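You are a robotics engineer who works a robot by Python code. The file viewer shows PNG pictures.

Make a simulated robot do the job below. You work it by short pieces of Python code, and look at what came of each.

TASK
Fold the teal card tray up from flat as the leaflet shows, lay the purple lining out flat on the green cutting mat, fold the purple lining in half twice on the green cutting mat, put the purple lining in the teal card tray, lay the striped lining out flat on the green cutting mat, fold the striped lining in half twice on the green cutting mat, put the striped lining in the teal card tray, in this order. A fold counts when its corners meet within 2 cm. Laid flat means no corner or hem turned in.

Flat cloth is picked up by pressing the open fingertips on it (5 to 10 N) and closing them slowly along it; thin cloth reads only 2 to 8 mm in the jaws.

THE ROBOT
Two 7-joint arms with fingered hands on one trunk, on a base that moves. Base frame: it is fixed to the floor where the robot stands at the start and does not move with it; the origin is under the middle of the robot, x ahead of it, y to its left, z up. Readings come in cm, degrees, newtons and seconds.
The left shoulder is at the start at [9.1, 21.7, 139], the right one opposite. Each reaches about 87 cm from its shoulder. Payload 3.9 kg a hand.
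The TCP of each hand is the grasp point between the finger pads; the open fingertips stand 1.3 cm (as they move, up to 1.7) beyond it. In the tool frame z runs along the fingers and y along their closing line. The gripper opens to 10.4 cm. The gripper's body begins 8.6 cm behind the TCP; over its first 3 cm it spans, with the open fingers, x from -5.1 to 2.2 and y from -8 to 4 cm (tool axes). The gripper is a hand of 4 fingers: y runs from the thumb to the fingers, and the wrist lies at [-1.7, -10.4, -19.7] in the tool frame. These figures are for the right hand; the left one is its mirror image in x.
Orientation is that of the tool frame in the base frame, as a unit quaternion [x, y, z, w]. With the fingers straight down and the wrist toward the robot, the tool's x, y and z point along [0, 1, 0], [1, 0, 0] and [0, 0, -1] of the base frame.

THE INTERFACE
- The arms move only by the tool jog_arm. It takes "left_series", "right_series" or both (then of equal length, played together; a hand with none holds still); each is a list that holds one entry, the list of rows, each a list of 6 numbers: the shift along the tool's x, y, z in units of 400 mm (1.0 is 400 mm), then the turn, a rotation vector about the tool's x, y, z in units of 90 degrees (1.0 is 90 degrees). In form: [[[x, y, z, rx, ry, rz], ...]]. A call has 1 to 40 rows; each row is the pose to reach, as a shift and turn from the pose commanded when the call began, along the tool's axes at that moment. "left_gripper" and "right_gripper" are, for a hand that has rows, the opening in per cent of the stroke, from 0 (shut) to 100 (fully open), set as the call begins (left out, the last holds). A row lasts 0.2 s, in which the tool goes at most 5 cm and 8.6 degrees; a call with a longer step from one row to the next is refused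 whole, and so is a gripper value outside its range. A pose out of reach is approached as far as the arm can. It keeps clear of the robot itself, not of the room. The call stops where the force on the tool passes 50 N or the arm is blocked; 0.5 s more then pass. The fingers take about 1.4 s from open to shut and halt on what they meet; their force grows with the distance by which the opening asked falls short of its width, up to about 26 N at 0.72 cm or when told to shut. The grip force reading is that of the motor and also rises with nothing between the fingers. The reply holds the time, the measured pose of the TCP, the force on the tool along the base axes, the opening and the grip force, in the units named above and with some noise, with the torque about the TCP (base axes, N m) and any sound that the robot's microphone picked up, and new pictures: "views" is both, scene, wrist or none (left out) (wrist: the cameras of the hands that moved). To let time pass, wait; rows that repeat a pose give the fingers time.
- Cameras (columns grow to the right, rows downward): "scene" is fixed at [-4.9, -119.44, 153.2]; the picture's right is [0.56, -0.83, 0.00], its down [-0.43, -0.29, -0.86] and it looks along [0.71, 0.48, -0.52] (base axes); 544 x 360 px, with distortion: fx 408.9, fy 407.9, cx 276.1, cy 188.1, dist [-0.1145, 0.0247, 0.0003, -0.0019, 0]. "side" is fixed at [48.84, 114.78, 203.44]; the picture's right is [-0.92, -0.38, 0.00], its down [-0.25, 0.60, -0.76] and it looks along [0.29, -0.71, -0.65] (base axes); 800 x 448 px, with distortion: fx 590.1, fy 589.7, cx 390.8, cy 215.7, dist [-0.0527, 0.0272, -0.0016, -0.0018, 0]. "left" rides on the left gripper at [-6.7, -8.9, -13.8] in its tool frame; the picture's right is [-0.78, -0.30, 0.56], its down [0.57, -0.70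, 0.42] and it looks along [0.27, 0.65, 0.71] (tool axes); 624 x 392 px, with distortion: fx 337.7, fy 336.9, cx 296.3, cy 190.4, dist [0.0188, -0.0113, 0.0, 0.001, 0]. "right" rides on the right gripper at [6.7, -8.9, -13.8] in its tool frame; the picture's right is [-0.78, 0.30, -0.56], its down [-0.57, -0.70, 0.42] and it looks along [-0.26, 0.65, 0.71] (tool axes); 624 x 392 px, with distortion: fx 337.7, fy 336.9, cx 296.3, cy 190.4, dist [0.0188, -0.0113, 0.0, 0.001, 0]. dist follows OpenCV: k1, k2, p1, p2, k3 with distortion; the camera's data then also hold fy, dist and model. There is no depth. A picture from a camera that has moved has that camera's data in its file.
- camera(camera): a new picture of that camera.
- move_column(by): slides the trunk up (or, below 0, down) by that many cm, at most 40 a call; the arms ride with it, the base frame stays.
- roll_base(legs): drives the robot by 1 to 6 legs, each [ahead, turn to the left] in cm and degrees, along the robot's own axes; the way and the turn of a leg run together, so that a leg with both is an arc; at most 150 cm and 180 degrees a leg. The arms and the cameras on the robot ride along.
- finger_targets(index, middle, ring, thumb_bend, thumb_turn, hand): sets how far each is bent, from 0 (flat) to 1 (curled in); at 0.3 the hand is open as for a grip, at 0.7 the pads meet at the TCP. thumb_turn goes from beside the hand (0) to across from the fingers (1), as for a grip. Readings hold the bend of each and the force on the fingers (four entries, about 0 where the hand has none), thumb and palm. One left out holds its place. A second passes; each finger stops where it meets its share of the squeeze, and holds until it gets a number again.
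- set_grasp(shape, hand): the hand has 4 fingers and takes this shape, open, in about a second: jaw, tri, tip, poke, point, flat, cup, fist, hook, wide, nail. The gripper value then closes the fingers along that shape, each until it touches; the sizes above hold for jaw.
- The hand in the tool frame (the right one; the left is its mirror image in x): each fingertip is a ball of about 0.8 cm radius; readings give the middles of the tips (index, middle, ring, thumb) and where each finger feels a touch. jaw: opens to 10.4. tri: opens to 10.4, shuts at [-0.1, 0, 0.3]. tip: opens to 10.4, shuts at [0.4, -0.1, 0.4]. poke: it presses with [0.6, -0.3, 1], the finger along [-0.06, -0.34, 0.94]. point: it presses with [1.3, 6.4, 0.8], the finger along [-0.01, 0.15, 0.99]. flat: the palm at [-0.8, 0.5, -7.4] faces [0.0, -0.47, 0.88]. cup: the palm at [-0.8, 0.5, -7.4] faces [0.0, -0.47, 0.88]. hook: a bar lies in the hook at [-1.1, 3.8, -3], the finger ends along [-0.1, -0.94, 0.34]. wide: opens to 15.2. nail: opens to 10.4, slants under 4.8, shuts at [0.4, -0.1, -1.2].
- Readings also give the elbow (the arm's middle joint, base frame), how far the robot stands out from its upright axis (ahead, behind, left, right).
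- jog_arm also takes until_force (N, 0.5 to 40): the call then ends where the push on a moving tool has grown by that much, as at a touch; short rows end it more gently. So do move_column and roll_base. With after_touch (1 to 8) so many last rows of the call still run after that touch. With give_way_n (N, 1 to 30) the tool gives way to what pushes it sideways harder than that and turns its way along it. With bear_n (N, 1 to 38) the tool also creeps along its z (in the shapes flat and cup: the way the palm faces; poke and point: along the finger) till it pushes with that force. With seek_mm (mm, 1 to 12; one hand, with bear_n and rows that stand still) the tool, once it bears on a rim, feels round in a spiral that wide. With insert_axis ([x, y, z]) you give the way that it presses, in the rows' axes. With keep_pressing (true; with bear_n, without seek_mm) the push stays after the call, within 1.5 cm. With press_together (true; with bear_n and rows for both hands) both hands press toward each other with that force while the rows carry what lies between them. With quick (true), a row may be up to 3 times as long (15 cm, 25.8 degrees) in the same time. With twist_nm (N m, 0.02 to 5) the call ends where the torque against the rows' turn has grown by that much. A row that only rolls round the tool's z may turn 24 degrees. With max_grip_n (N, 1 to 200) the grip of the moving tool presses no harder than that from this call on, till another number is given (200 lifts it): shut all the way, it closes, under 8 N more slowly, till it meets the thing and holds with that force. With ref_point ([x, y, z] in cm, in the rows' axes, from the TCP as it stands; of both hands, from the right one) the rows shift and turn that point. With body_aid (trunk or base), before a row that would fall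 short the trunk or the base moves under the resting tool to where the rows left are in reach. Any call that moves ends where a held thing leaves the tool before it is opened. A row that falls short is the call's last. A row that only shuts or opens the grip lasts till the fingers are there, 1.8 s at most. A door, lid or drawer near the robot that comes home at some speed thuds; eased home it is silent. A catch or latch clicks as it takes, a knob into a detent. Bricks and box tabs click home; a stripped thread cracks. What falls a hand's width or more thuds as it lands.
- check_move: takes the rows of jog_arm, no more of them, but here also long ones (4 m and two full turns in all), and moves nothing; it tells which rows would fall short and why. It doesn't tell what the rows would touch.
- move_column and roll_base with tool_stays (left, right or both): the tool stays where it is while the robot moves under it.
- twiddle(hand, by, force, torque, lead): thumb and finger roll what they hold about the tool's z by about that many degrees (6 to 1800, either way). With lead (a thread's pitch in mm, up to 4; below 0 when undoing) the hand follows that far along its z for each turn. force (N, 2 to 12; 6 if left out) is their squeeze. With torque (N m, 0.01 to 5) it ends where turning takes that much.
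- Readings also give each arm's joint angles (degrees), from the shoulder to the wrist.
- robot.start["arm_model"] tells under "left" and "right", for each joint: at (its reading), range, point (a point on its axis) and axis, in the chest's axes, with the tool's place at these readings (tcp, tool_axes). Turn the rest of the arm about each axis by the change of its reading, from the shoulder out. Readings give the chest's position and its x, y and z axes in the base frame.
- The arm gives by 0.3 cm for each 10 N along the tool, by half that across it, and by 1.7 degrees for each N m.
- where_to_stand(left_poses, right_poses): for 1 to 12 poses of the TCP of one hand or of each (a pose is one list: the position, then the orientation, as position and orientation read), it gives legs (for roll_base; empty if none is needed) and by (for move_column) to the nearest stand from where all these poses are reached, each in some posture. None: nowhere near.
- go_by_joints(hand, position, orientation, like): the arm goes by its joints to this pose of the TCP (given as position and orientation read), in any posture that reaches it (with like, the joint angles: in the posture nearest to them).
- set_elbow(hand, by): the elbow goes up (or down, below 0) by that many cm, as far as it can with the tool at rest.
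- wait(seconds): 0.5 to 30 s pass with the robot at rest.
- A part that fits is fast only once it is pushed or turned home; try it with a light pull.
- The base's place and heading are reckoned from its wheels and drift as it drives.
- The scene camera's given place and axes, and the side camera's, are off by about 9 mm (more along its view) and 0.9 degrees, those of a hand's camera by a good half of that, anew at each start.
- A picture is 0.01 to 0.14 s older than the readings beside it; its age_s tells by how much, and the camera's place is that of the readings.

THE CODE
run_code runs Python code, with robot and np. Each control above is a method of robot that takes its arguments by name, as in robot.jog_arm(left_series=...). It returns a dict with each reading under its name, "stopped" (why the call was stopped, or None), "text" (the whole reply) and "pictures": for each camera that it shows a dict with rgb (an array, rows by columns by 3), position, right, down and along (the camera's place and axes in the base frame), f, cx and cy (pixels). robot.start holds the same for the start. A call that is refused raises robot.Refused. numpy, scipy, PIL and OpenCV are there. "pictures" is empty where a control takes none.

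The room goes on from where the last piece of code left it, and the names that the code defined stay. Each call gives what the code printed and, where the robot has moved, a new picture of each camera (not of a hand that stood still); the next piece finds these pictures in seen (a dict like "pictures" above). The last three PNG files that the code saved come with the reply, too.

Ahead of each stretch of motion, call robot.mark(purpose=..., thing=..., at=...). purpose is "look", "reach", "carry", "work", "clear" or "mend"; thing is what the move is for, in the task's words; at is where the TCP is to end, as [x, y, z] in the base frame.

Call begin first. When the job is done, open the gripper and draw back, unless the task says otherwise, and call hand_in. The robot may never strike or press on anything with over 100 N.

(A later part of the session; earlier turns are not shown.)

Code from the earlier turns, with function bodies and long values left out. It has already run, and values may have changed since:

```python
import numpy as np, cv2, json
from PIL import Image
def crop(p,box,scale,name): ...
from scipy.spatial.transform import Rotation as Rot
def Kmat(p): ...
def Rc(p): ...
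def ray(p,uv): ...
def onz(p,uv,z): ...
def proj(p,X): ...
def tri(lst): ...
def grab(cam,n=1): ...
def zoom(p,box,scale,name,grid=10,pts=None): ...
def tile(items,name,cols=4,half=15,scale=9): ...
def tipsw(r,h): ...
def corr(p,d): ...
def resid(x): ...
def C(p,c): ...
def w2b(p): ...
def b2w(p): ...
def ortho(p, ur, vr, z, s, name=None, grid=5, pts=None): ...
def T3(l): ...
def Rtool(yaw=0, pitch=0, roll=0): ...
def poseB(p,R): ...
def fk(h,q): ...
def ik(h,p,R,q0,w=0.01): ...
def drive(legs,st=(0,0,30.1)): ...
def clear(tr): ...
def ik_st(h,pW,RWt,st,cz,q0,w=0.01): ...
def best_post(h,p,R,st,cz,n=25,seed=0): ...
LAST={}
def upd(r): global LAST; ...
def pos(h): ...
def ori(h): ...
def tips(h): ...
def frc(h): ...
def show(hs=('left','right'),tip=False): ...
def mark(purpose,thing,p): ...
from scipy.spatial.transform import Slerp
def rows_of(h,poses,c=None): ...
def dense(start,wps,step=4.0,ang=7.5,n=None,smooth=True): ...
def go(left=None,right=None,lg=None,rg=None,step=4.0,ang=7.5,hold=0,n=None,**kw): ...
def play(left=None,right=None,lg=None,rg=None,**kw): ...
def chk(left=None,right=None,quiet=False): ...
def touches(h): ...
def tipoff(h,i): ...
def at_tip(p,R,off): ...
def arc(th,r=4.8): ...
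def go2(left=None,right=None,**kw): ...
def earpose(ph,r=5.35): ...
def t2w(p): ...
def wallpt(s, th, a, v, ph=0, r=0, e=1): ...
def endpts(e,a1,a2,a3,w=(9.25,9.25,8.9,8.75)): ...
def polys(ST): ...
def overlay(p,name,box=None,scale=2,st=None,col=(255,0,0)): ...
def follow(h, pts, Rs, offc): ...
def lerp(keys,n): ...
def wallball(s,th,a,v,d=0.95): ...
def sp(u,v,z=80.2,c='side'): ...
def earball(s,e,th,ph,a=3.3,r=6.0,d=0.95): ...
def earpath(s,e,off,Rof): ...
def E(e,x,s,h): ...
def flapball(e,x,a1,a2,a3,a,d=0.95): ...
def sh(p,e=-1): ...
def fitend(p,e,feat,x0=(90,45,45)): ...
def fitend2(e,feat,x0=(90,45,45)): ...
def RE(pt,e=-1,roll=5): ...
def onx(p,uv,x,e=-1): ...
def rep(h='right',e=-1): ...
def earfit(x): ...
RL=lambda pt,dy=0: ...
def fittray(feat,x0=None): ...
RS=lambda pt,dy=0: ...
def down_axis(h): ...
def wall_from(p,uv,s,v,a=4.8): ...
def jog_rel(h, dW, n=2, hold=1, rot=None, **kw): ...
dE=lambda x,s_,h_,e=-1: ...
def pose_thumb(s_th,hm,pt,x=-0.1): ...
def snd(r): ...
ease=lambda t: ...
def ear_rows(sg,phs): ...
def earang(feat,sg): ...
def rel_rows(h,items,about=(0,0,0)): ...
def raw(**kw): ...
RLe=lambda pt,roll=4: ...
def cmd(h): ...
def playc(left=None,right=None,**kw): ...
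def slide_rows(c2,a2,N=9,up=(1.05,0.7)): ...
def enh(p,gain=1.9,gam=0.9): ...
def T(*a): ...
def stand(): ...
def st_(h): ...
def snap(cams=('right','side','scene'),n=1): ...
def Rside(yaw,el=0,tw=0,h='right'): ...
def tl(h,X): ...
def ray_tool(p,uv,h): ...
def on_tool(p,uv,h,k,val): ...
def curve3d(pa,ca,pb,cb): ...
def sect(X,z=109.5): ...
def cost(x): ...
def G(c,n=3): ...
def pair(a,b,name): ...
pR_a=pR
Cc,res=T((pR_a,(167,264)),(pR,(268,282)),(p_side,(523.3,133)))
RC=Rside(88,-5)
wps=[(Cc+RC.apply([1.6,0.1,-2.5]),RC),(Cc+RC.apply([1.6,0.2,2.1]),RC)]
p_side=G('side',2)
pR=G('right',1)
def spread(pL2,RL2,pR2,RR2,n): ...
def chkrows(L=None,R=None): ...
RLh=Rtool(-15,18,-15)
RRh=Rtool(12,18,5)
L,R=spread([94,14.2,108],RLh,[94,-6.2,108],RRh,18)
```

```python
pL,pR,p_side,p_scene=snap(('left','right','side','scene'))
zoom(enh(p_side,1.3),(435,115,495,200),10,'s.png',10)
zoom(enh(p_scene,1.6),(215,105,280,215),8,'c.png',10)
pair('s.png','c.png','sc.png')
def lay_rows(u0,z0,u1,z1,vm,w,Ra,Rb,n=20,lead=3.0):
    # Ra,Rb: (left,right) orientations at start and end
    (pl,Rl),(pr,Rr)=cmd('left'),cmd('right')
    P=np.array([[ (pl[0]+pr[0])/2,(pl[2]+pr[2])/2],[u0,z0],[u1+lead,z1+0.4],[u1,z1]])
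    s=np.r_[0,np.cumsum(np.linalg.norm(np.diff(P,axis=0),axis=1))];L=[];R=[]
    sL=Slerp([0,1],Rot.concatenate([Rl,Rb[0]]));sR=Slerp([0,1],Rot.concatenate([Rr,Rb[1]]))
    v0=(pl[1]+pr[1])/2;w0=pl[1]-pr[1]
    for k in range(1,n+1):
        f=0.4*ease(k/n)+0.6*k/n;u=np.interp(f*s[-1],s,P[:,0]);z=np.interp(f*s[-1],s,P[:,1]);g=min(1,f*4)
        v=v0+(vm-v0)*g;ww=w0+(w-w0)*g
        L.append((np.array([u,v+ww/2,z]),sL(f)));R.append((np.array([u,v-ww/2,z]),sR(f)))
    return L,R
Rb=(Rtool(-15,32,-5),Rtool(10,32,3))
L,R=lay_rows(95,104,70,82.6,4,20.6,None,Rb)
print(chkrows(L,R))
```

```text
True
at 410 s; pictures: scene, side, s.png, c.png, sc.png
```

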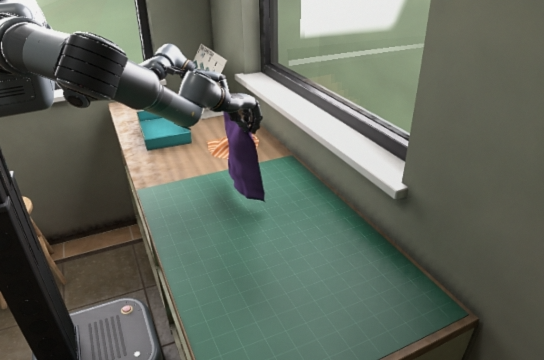

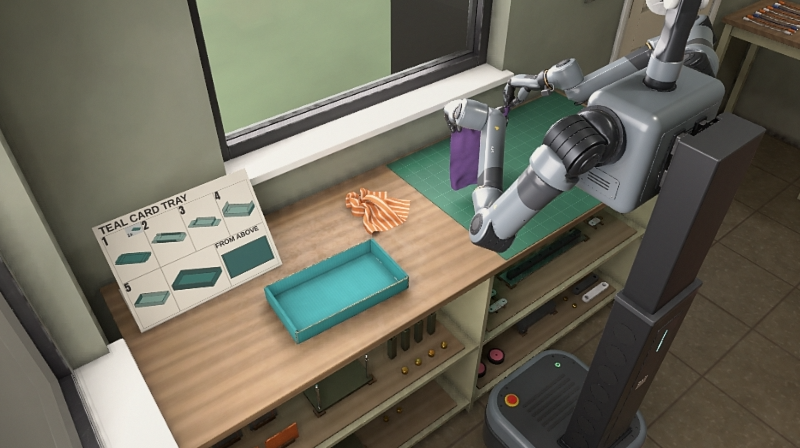

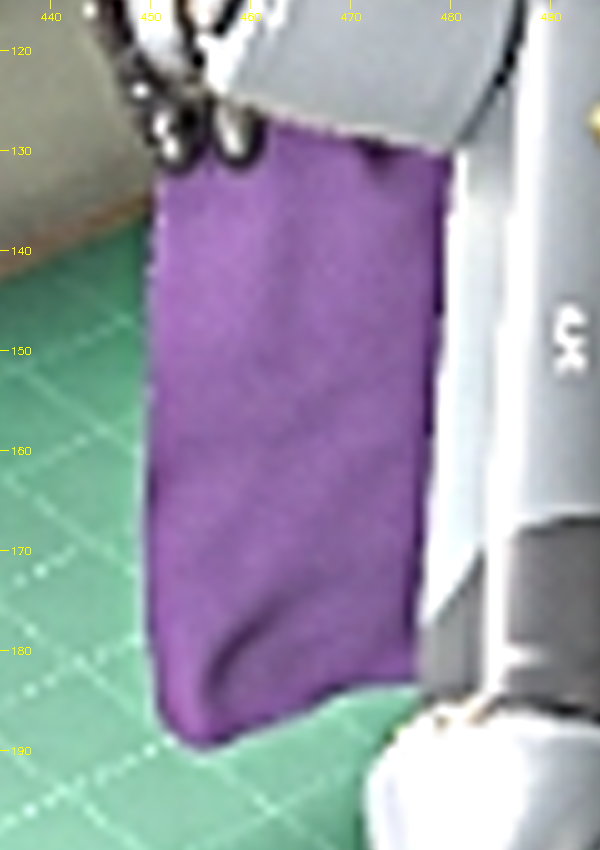

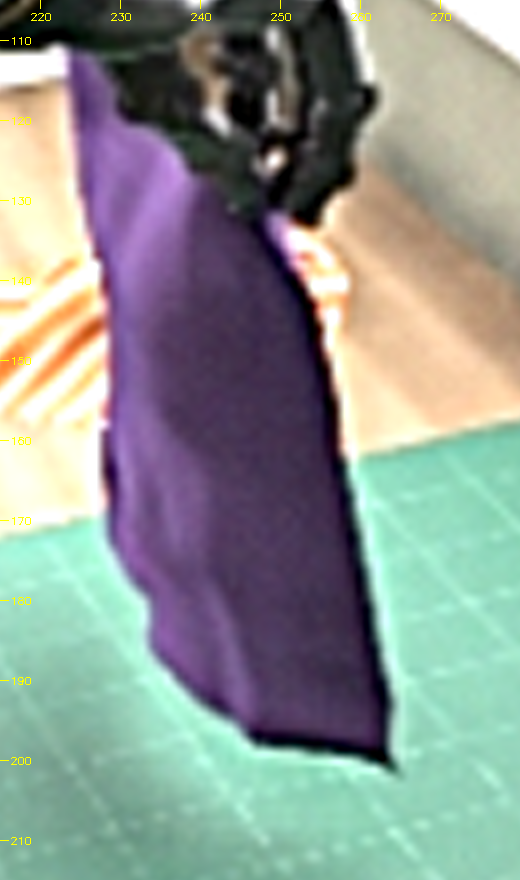

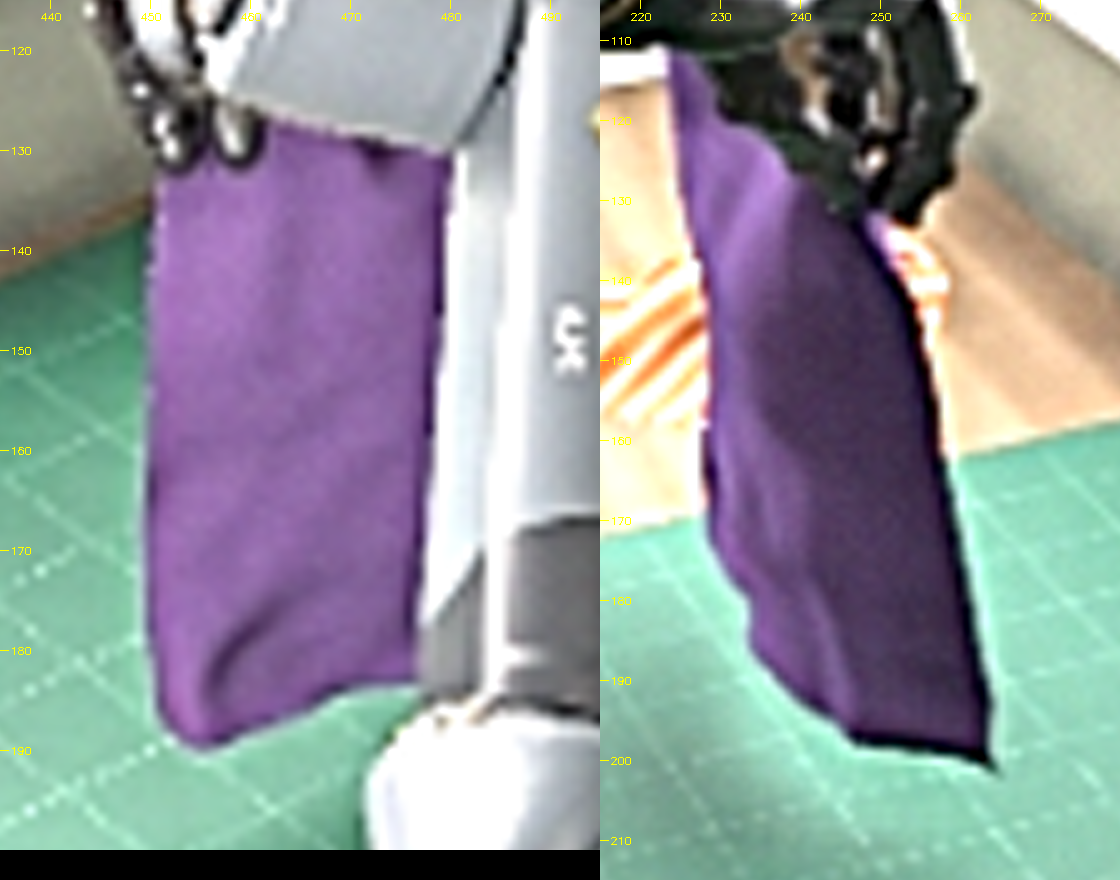

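```python
L,R=lay_rows(96,105,70,82.6,4,20.6,None,Rb,n=22)
mark('work','purple lining',[70,4,82.6])
r=play(L,R)
st_('left');st_('right');print(LAST['left_joint angles'],LAST['right_joint angles'])
pL,pR,p_side,p_scene=snap(('left','right','side','scene'))
ortho(enh(pL,1.2),(62,102),(-18,24),80.2,14,'a.png');ortho(enh(pR,1.2),(62,102),(-18,24),80.2,14,'b.png');pair('a.png','b.png','ab.png')
ortho(enh(p_scene,1.2),(62,102),(-18,24),80.2,14,'a.png');ortho(enh(p_side,1.2),(62,102),(-18,24),80.2,14,'b.png');pair('a.png','b.png','cd.png')
import os;os.remove('a.png');os.remove('b.png')
```

```text
> stops so far: 1, the hardest at 61 N
left 415.8 None p [70.   14.06 82.61] F [-0.1  0.5  0.1] open 0.0 grip 25.7 ff [0.0, 0.0, 0.0, 0.0, 0.0, 0.0] bend [0.65, 0.75, 0.73, 0.7, 1.0]
right 415.8 None p [69.99 -6.14 82.7 ] F [ 0.2  0.2 -0.2] open 0.0 grip 26.6 ff [0.1, 0.0, 0.0, 0.1, 0.1, 0.0] bend [0.71, 0.7, 0.72, 0.7, 1.0]
[-18.6, 27.1, -49.4, 88.1, -107.1, -27.9, 129.0] [8.5, 60.3, -85.8, 93.3, -81.3, -55.8, 145.9]
at 416 s; pictures: scene, right, left, side, ab.png, cd.png
```

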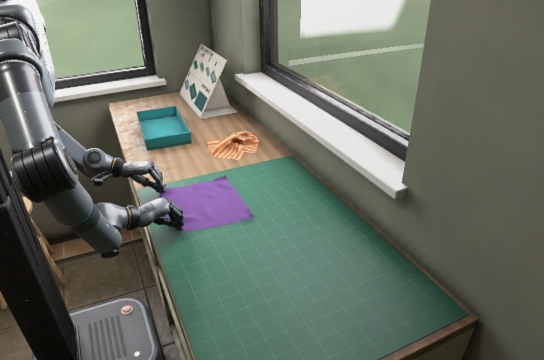

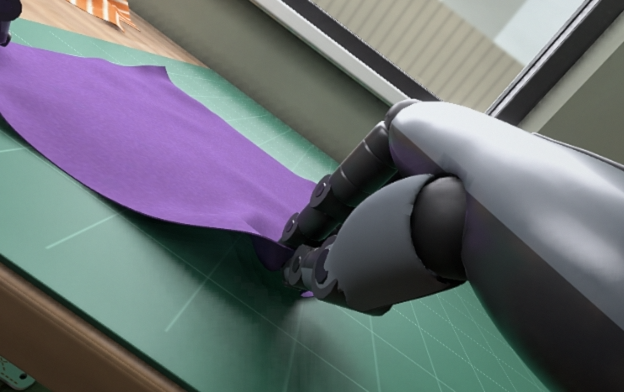

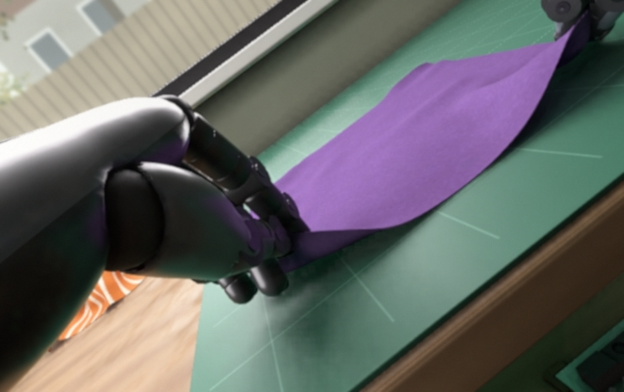

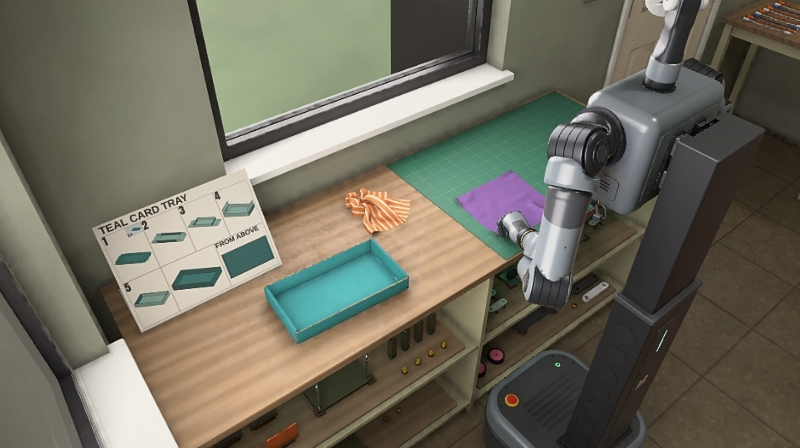

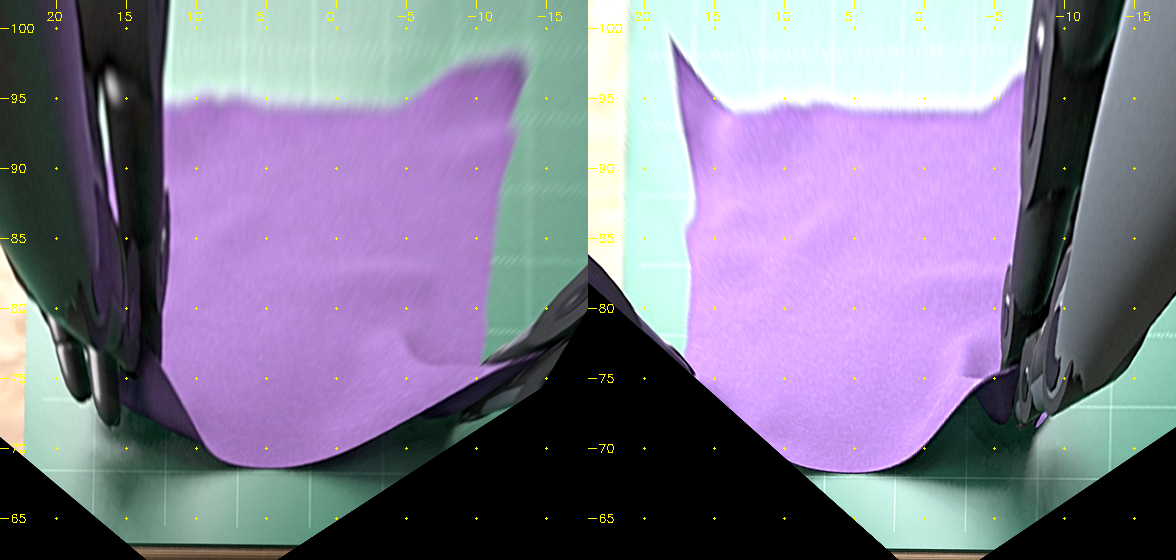

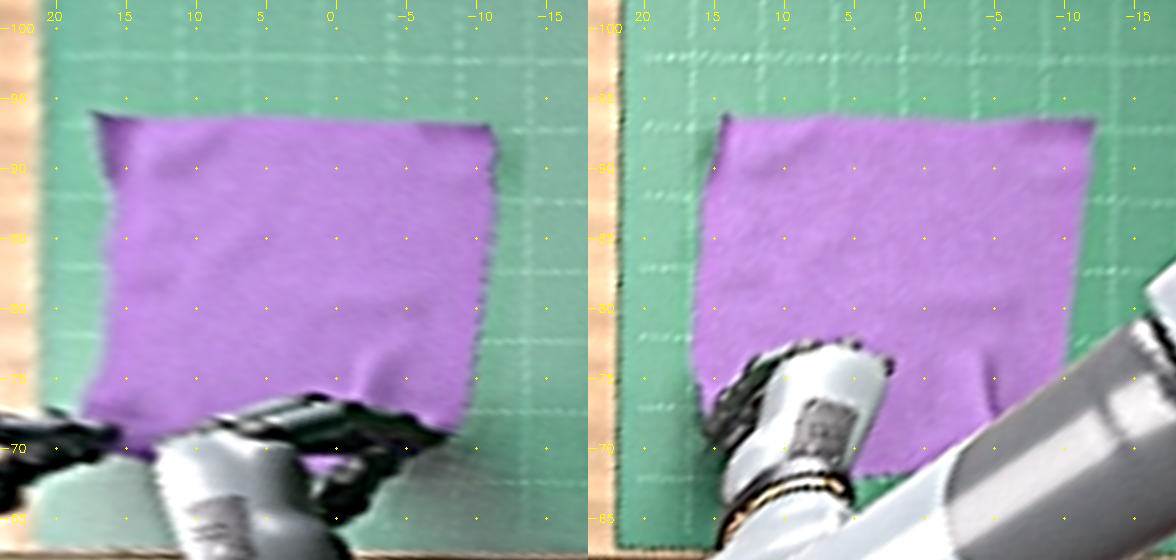

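```python
(pl,Rl),(pr,Rr)=cmd('left'),cmd('right')
mark('work','purple lining',[69.6,4,82.6])
r=go([([69.7,14.5,82.6],Rl)],[([69.5,-7.6,82.6],Rr)],step=0.7)
mark('clear','purple lining',[65,4,86])
L=[([69.7,14.5,82.7],Rl),([69.5,14.6,82.8],Rl),([68.6,14.9,82.9],Rl),([67.3,15.3,83.0],Rl),([66,15.7,83.3],Rl),([65,16,84.5],Rl),([65,16,87],Rl)]
R=[([p[0]-0.2,6.9-p[1],p[2]],Rr) for p,_ in L]
r=play(L,R,lg=22,rg=22)
pL,pR,p_side,p_scene=snap(('left','right','side','scene'))
def four(ur=(62,102),vr=(-18,24),s=14,g=1.2,z=80.2,pts=None):
    ims=[ortho(enh(p,g),ur,vr,z,s,None,5,pts) for p in (pL,pR,p_scene,p_side)]
    Image.fromarray(np.vstack([np.hstack(ims[:2]),np.hstack(ims[2:])])).save('four.png')
four()
```

```text
> stops so far: 1, the hardest at 61 N
  > stops so far: 1, the hardest at 61 N
at 419 s; pictures: scene, right, left, side, four.png
```

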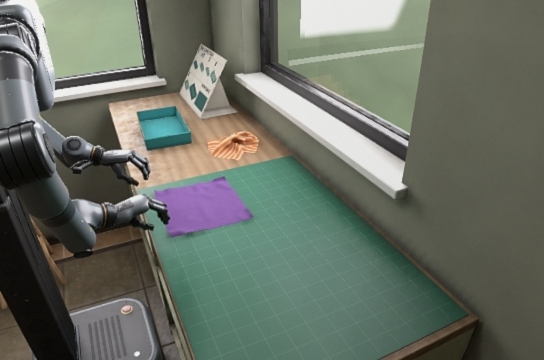

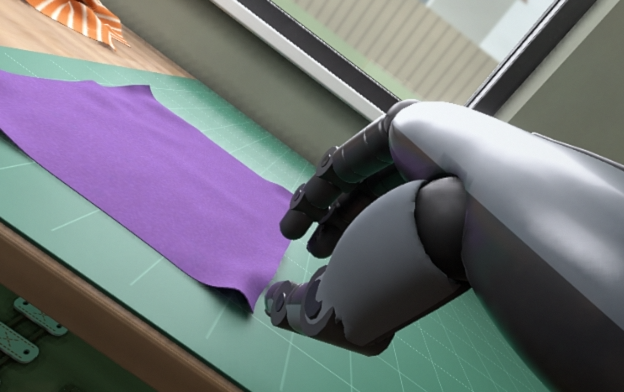

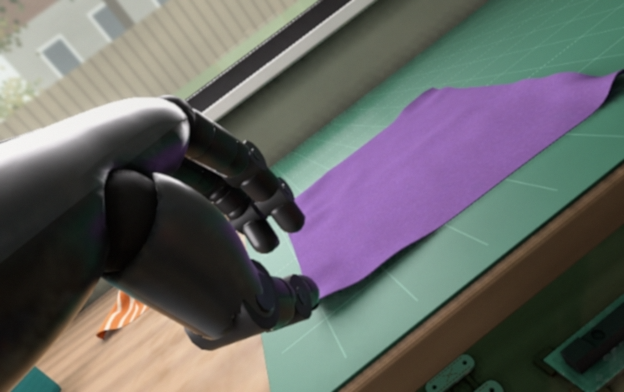

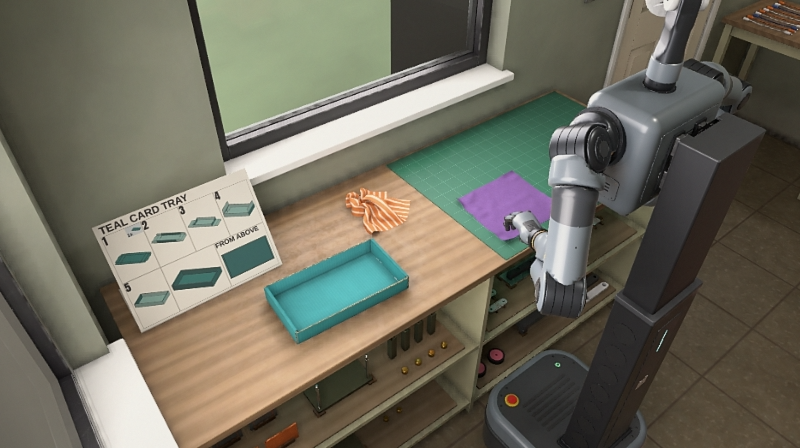

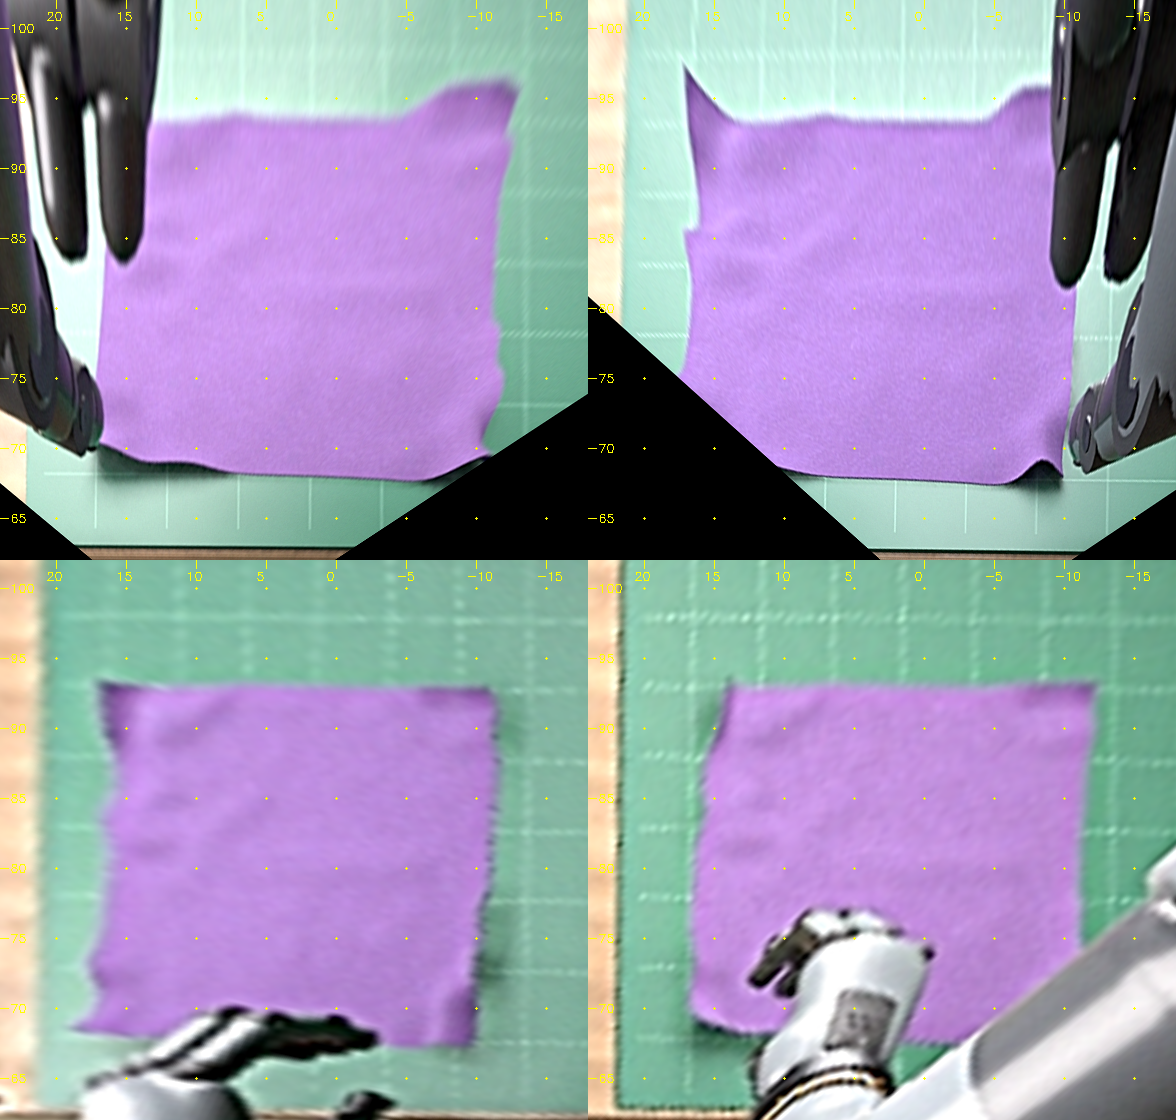

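```python
RLf=Rtool(-3,2,0);RRf=Rtool(0,2,0)
Lw=[([72,15,90.5],Rtool(-12,24,-3)),([85,13.6,89.5],Rtool(-5,8,0)),([91.8,13.2,85.5],RLf)]
Rw=[([72,-9.3,90.5],Rtool(8,24,2)),([85,-9.5,89.5],Rtool(2,8,0)),([92.0,-9.5,85.5],RRf)]
mark('reach','purple lining',[92,2,81.6])
r=go2(Lw,Rw,lg=41,rg=41,step=2.5,ang=5)
print(LAST['left_joint angles'],LAST['right_joint angles'])
pL,pR,p_side,p_scene=snap(('left','right','side','scene'),2)
tp=np.vstack([tips('left'),tips('right')])
four(ur=(62,102),pts=tp)
```

```text
> stops so far: 1, the hardest at 61 N
[20.8, 11.0, -50.4, 74.2, -10.7, -55.3, 60.6] [41.9, 55.0, -87.4, 88.8, 6.0, -37.3, 94.7]
at 422 s; pictures: scene, right, left, side, four.png
```

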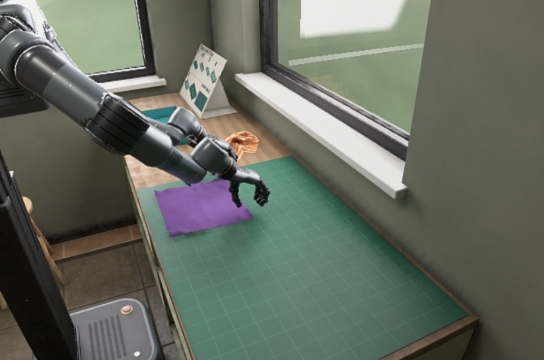

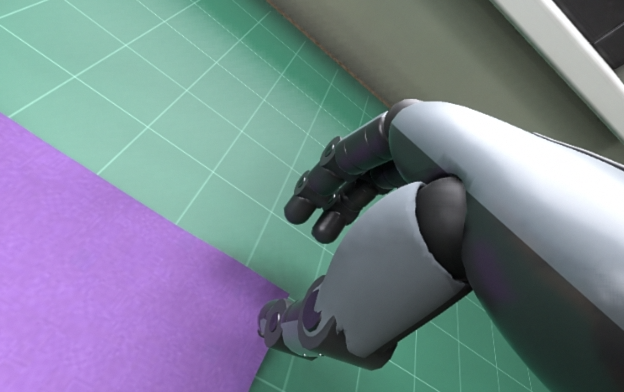

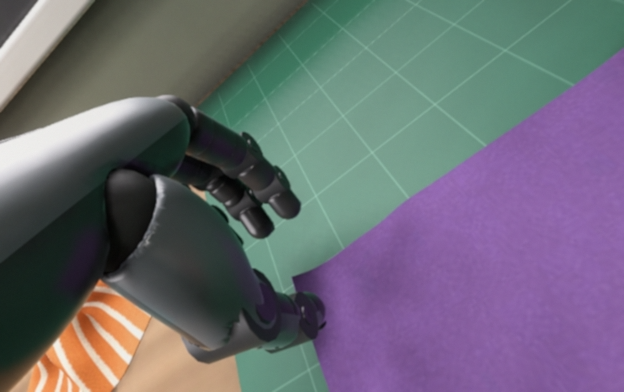

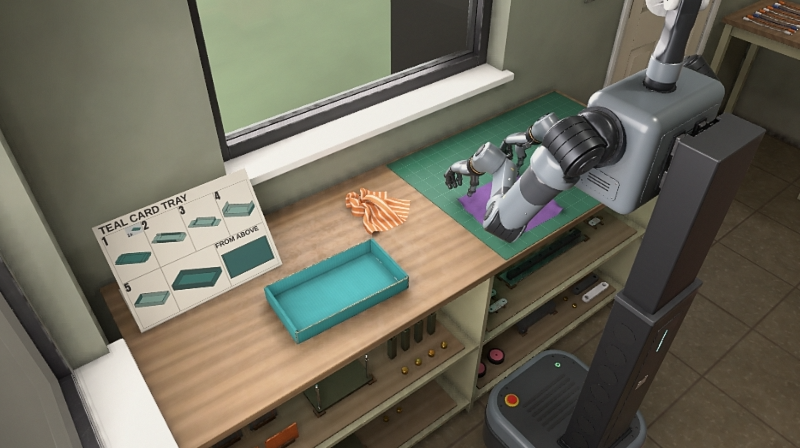

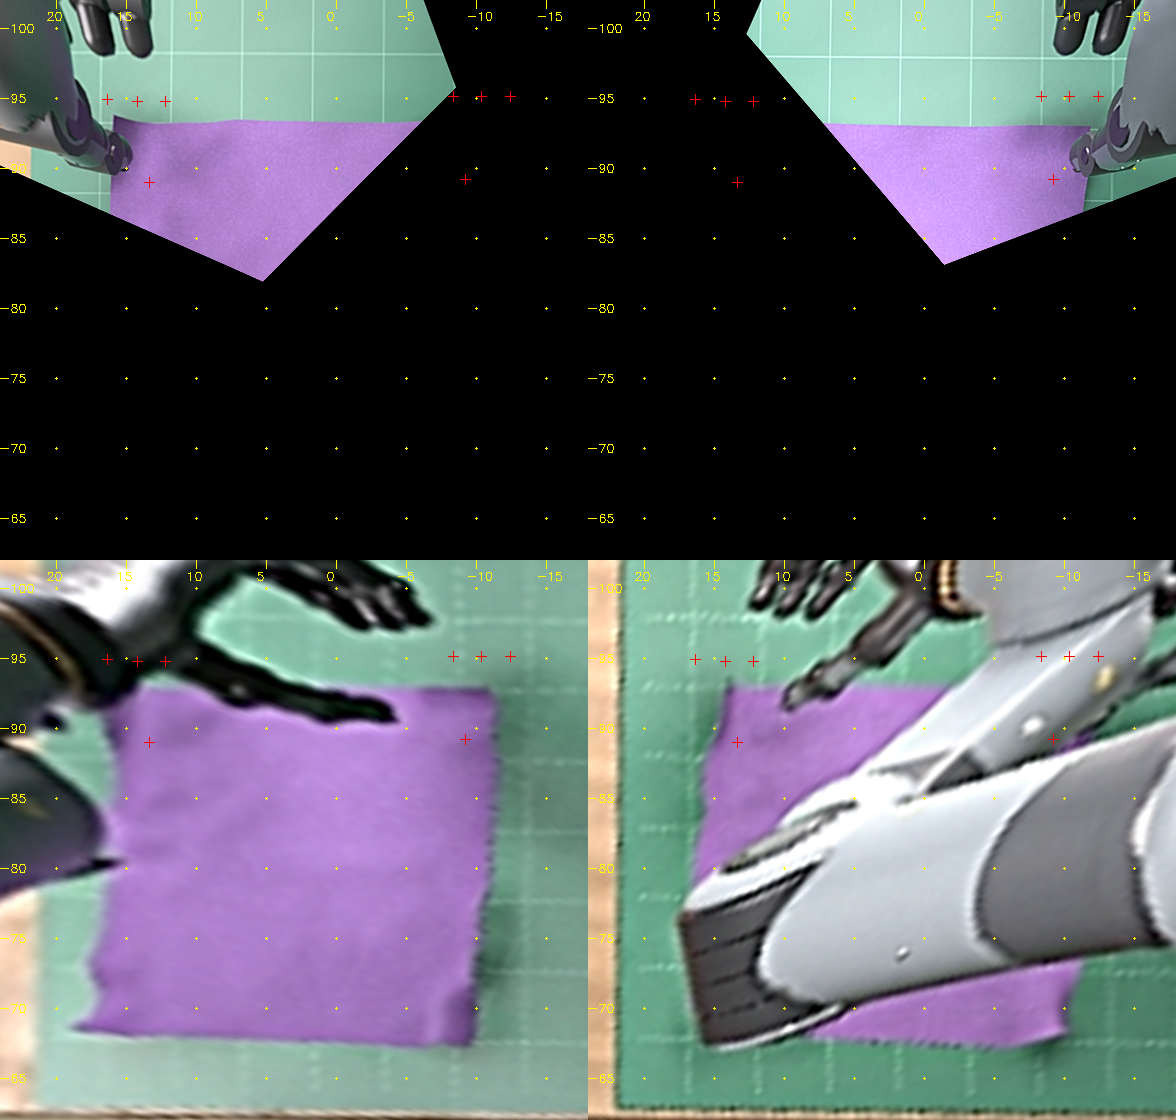

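```python
def hold_rows(n): return [[[0,0,0,0,0,0]]*n]
def press_close(hs,f=7,nb=3,nc=5,shift=None):
    r=raw(**{h+'_series':hold_rows(nb) for h in hs},bear_n=f)
    for h in hs: st_(h)
    a={}
    for h in hs:
        a[h+'_gripper']=0.
        a[h+'_series']=hold_rows(nc) if shift is None else [[[0,shift*min(1,(k+1)/4)/40,0,0,0,0] for k in range(nc)]]
    r=raw(**a,bear_n=f)
    for h in hs: st_(h)
r=go([([92.2,13.7,81.8],RLf)],[([92.3,-9.8,81.8],RRf)],step=1.3)
press_close(('left','right'))
pL,pR,p_side,p_scene=snap(('left','right','side','scene'),1)
zoom(enh(pL,1.3),(220,170,400,340),4,'a.png',20);zoom(enh(pR,1.3),(200,170,380,340),4,'b.png',20);pair('a.png','b.png','ab.png')
os.remove('a.png');os.remove('b.png')
four()
```

```text
> stops so far: 1, the hardest at 61 N
  > stops so far: 1, the hardest at 61 N
left 424.3 None p [92.19 13.67 81.67] F [-0.2  1.4  8.2] open 4.36 grip 0.0 ff [0.0, 0.0, 0.0, 0.0, 0.9, 0.1] bend [0.54, 0.54, 0.54, 0.53, 1.0]
right 424.3 None p [92.22 -9.7  81.7 ] F [-0.2  0.1  7.1] open 4.32 grip 0.1 ff [0.0, 0.0, 0.0, 0.1, 0.0, 0.0] bend [0.54, 0.54, 0.53, 0.53, 1.0]
  > stops so far: 1, the hardest at 61 N
left 426.6 None p [92.09 13.6  81.75] F [-1.9  1.   7.4] open 0.01 grip 14.0 ff [0.0, 0.0, 0.1, 0.0, 1.7, 0.0] bend [0.71, 0.71, 0.72, 0.7, 1.0]
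right 426.6 None p [92.12 -9.78 81.84] F [-1.7  0.4  5.3] open 0.0 grip 14.2 ff [0.0, 0.0, 0.0, 0.1, 0.0, 0.0] bend [0.7, 0.71, 0.72, 0.7, 1.0]
at 427 s; pictures: scene, right, left, side, ab.png, four.png
```

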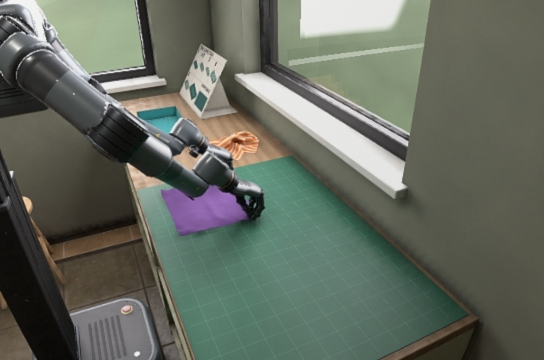

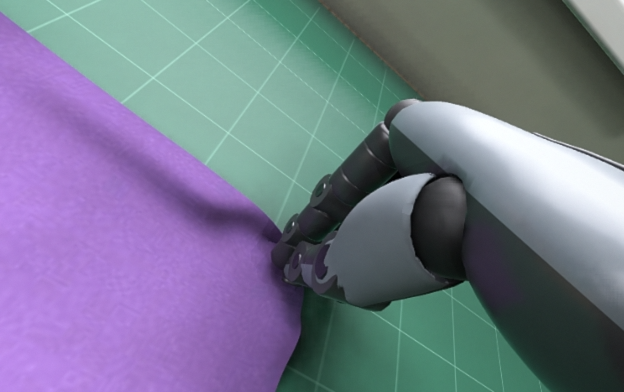

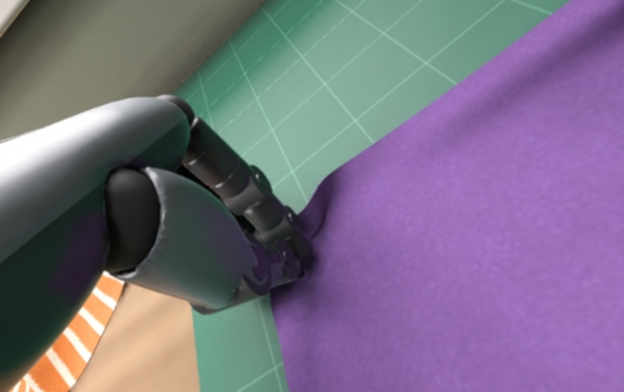

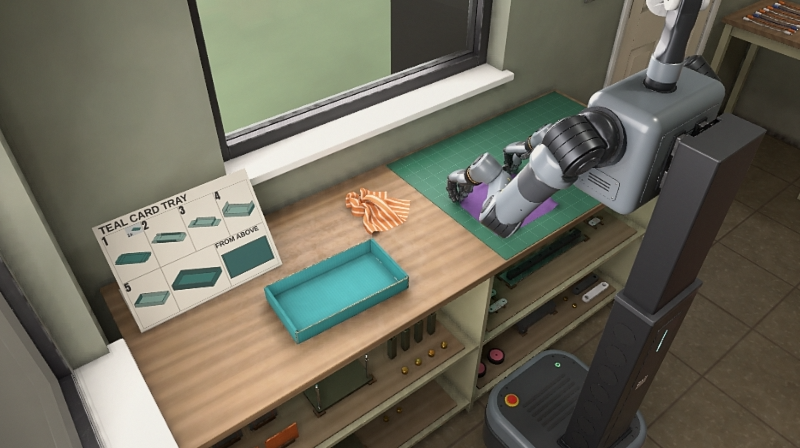

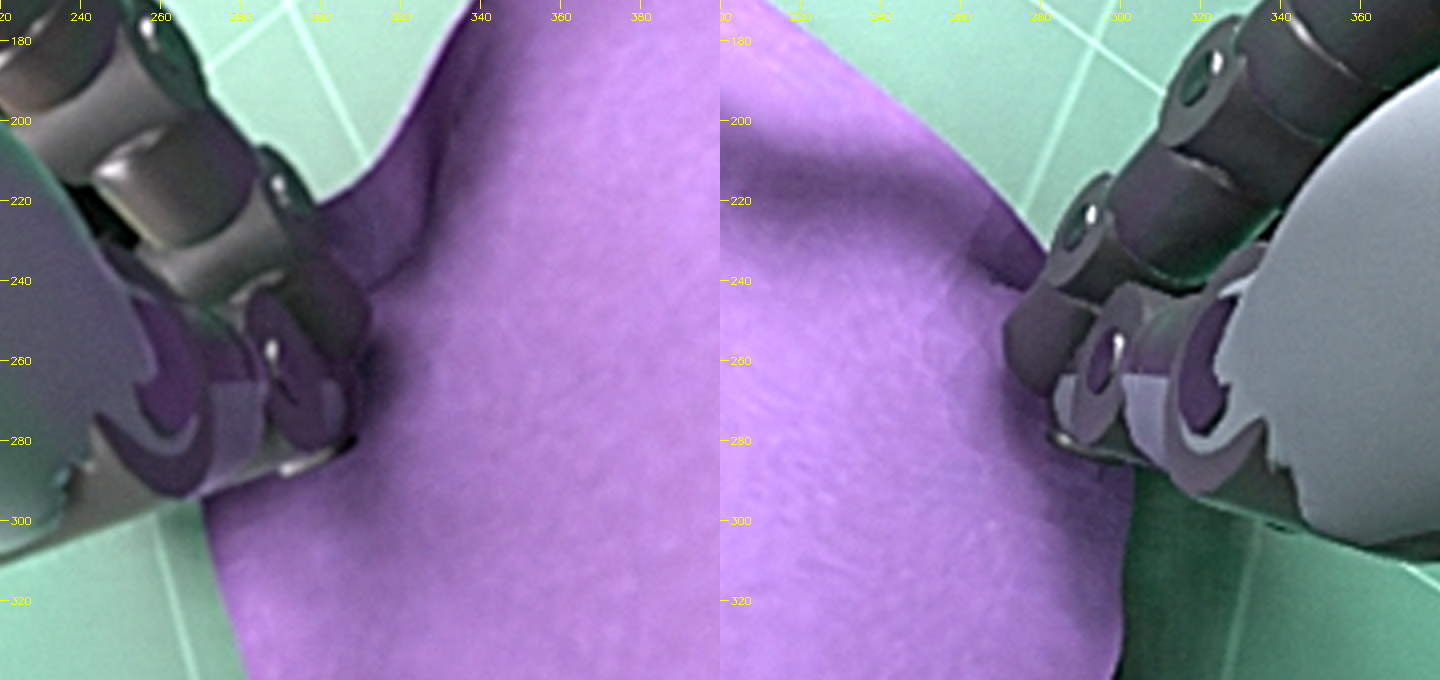

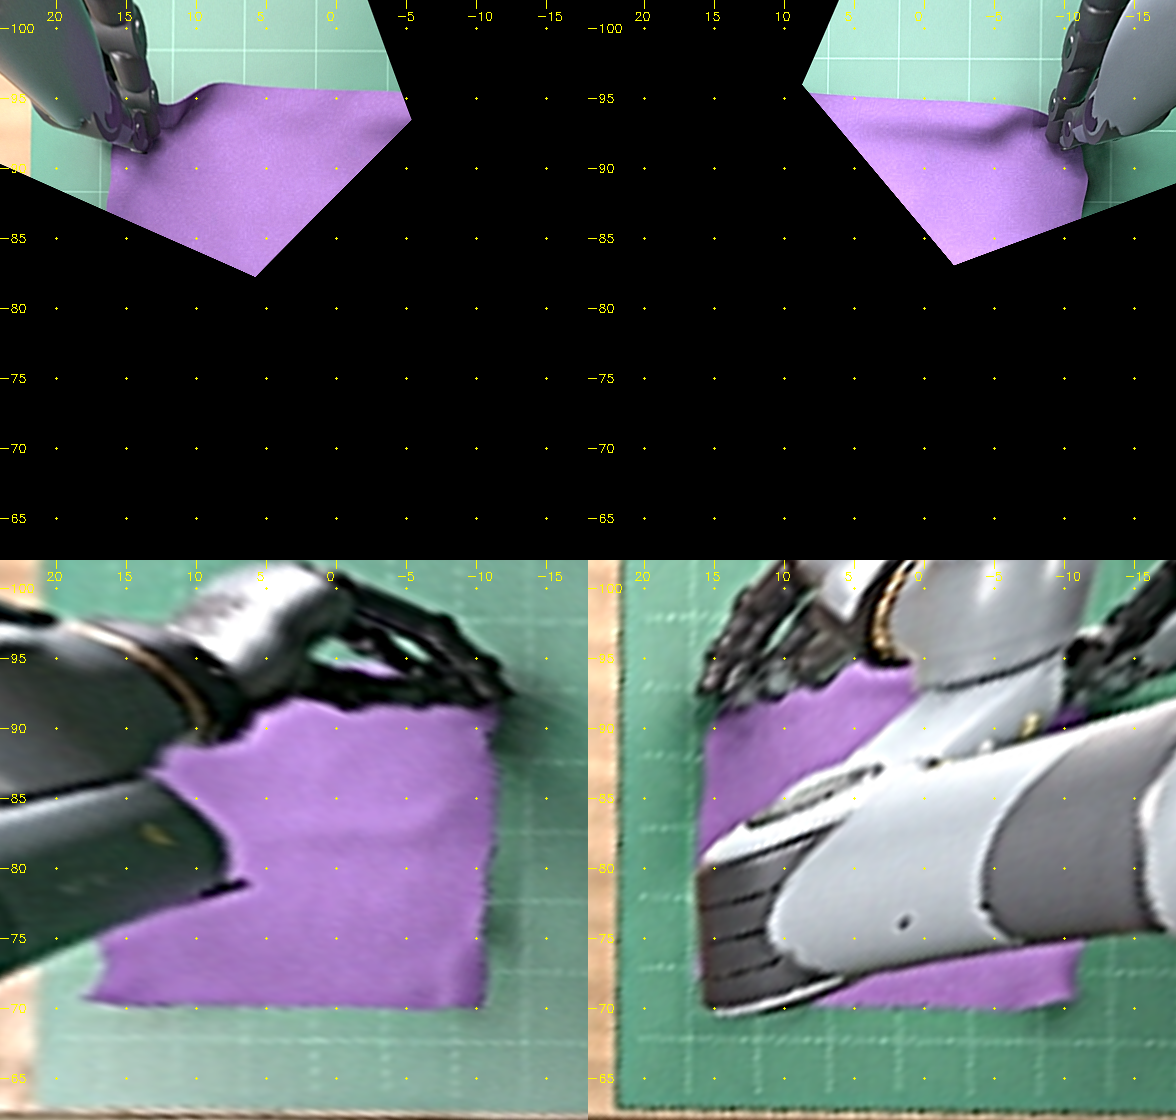

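```python
mark('work','purple lining',[91.6,2,84.7])
r=go([([91.8,13.6,84.7],RLf)],[([91.8,-9.8,84.7],RRf)],step=1.0)
st_('left');st_('right')
pL,pR,p_side,p_scene=snap(('left','right','side','scene'),1)
def hands(name='ab.png',g=1.3,box=(200,150,400,360),s=3.6):
    zoom(enh(pL,g),(box[0]+20,box[1],box[2]+20,box[3]),s,'a.png',20);zoom(enh(pR,g),box,s,'b.png',20);pair('a.png','b.png',name)
    os.remove('a.png');os.remove('b.png')
hands();four()
```

```text
> stops so far: 1, the hardest at 61 N
left 428.5 None p [91.82 13.49 84.4 ] F [ 0.3  0.2 -0.5] open 0.01 grip 26.2 ff [0.1, 0.0, 0.0, 0.0, 0.0, 0.0] bend [0.71, 0.71, 0.72, 0.7, 1.0]
right 428.5 None p [91.91 -9.78 84.38] F [ 0.7 -0.4  0.3] open 0.0 grip 26.0 ff [0.0, 0.0, 0.0, 0.0, 0.1, 0.1] bend [0.7, 0.71, 0.71, 0.7, 1.0]
at 431 s; pictures: scene, right, left, side, ab.png, four.png
```

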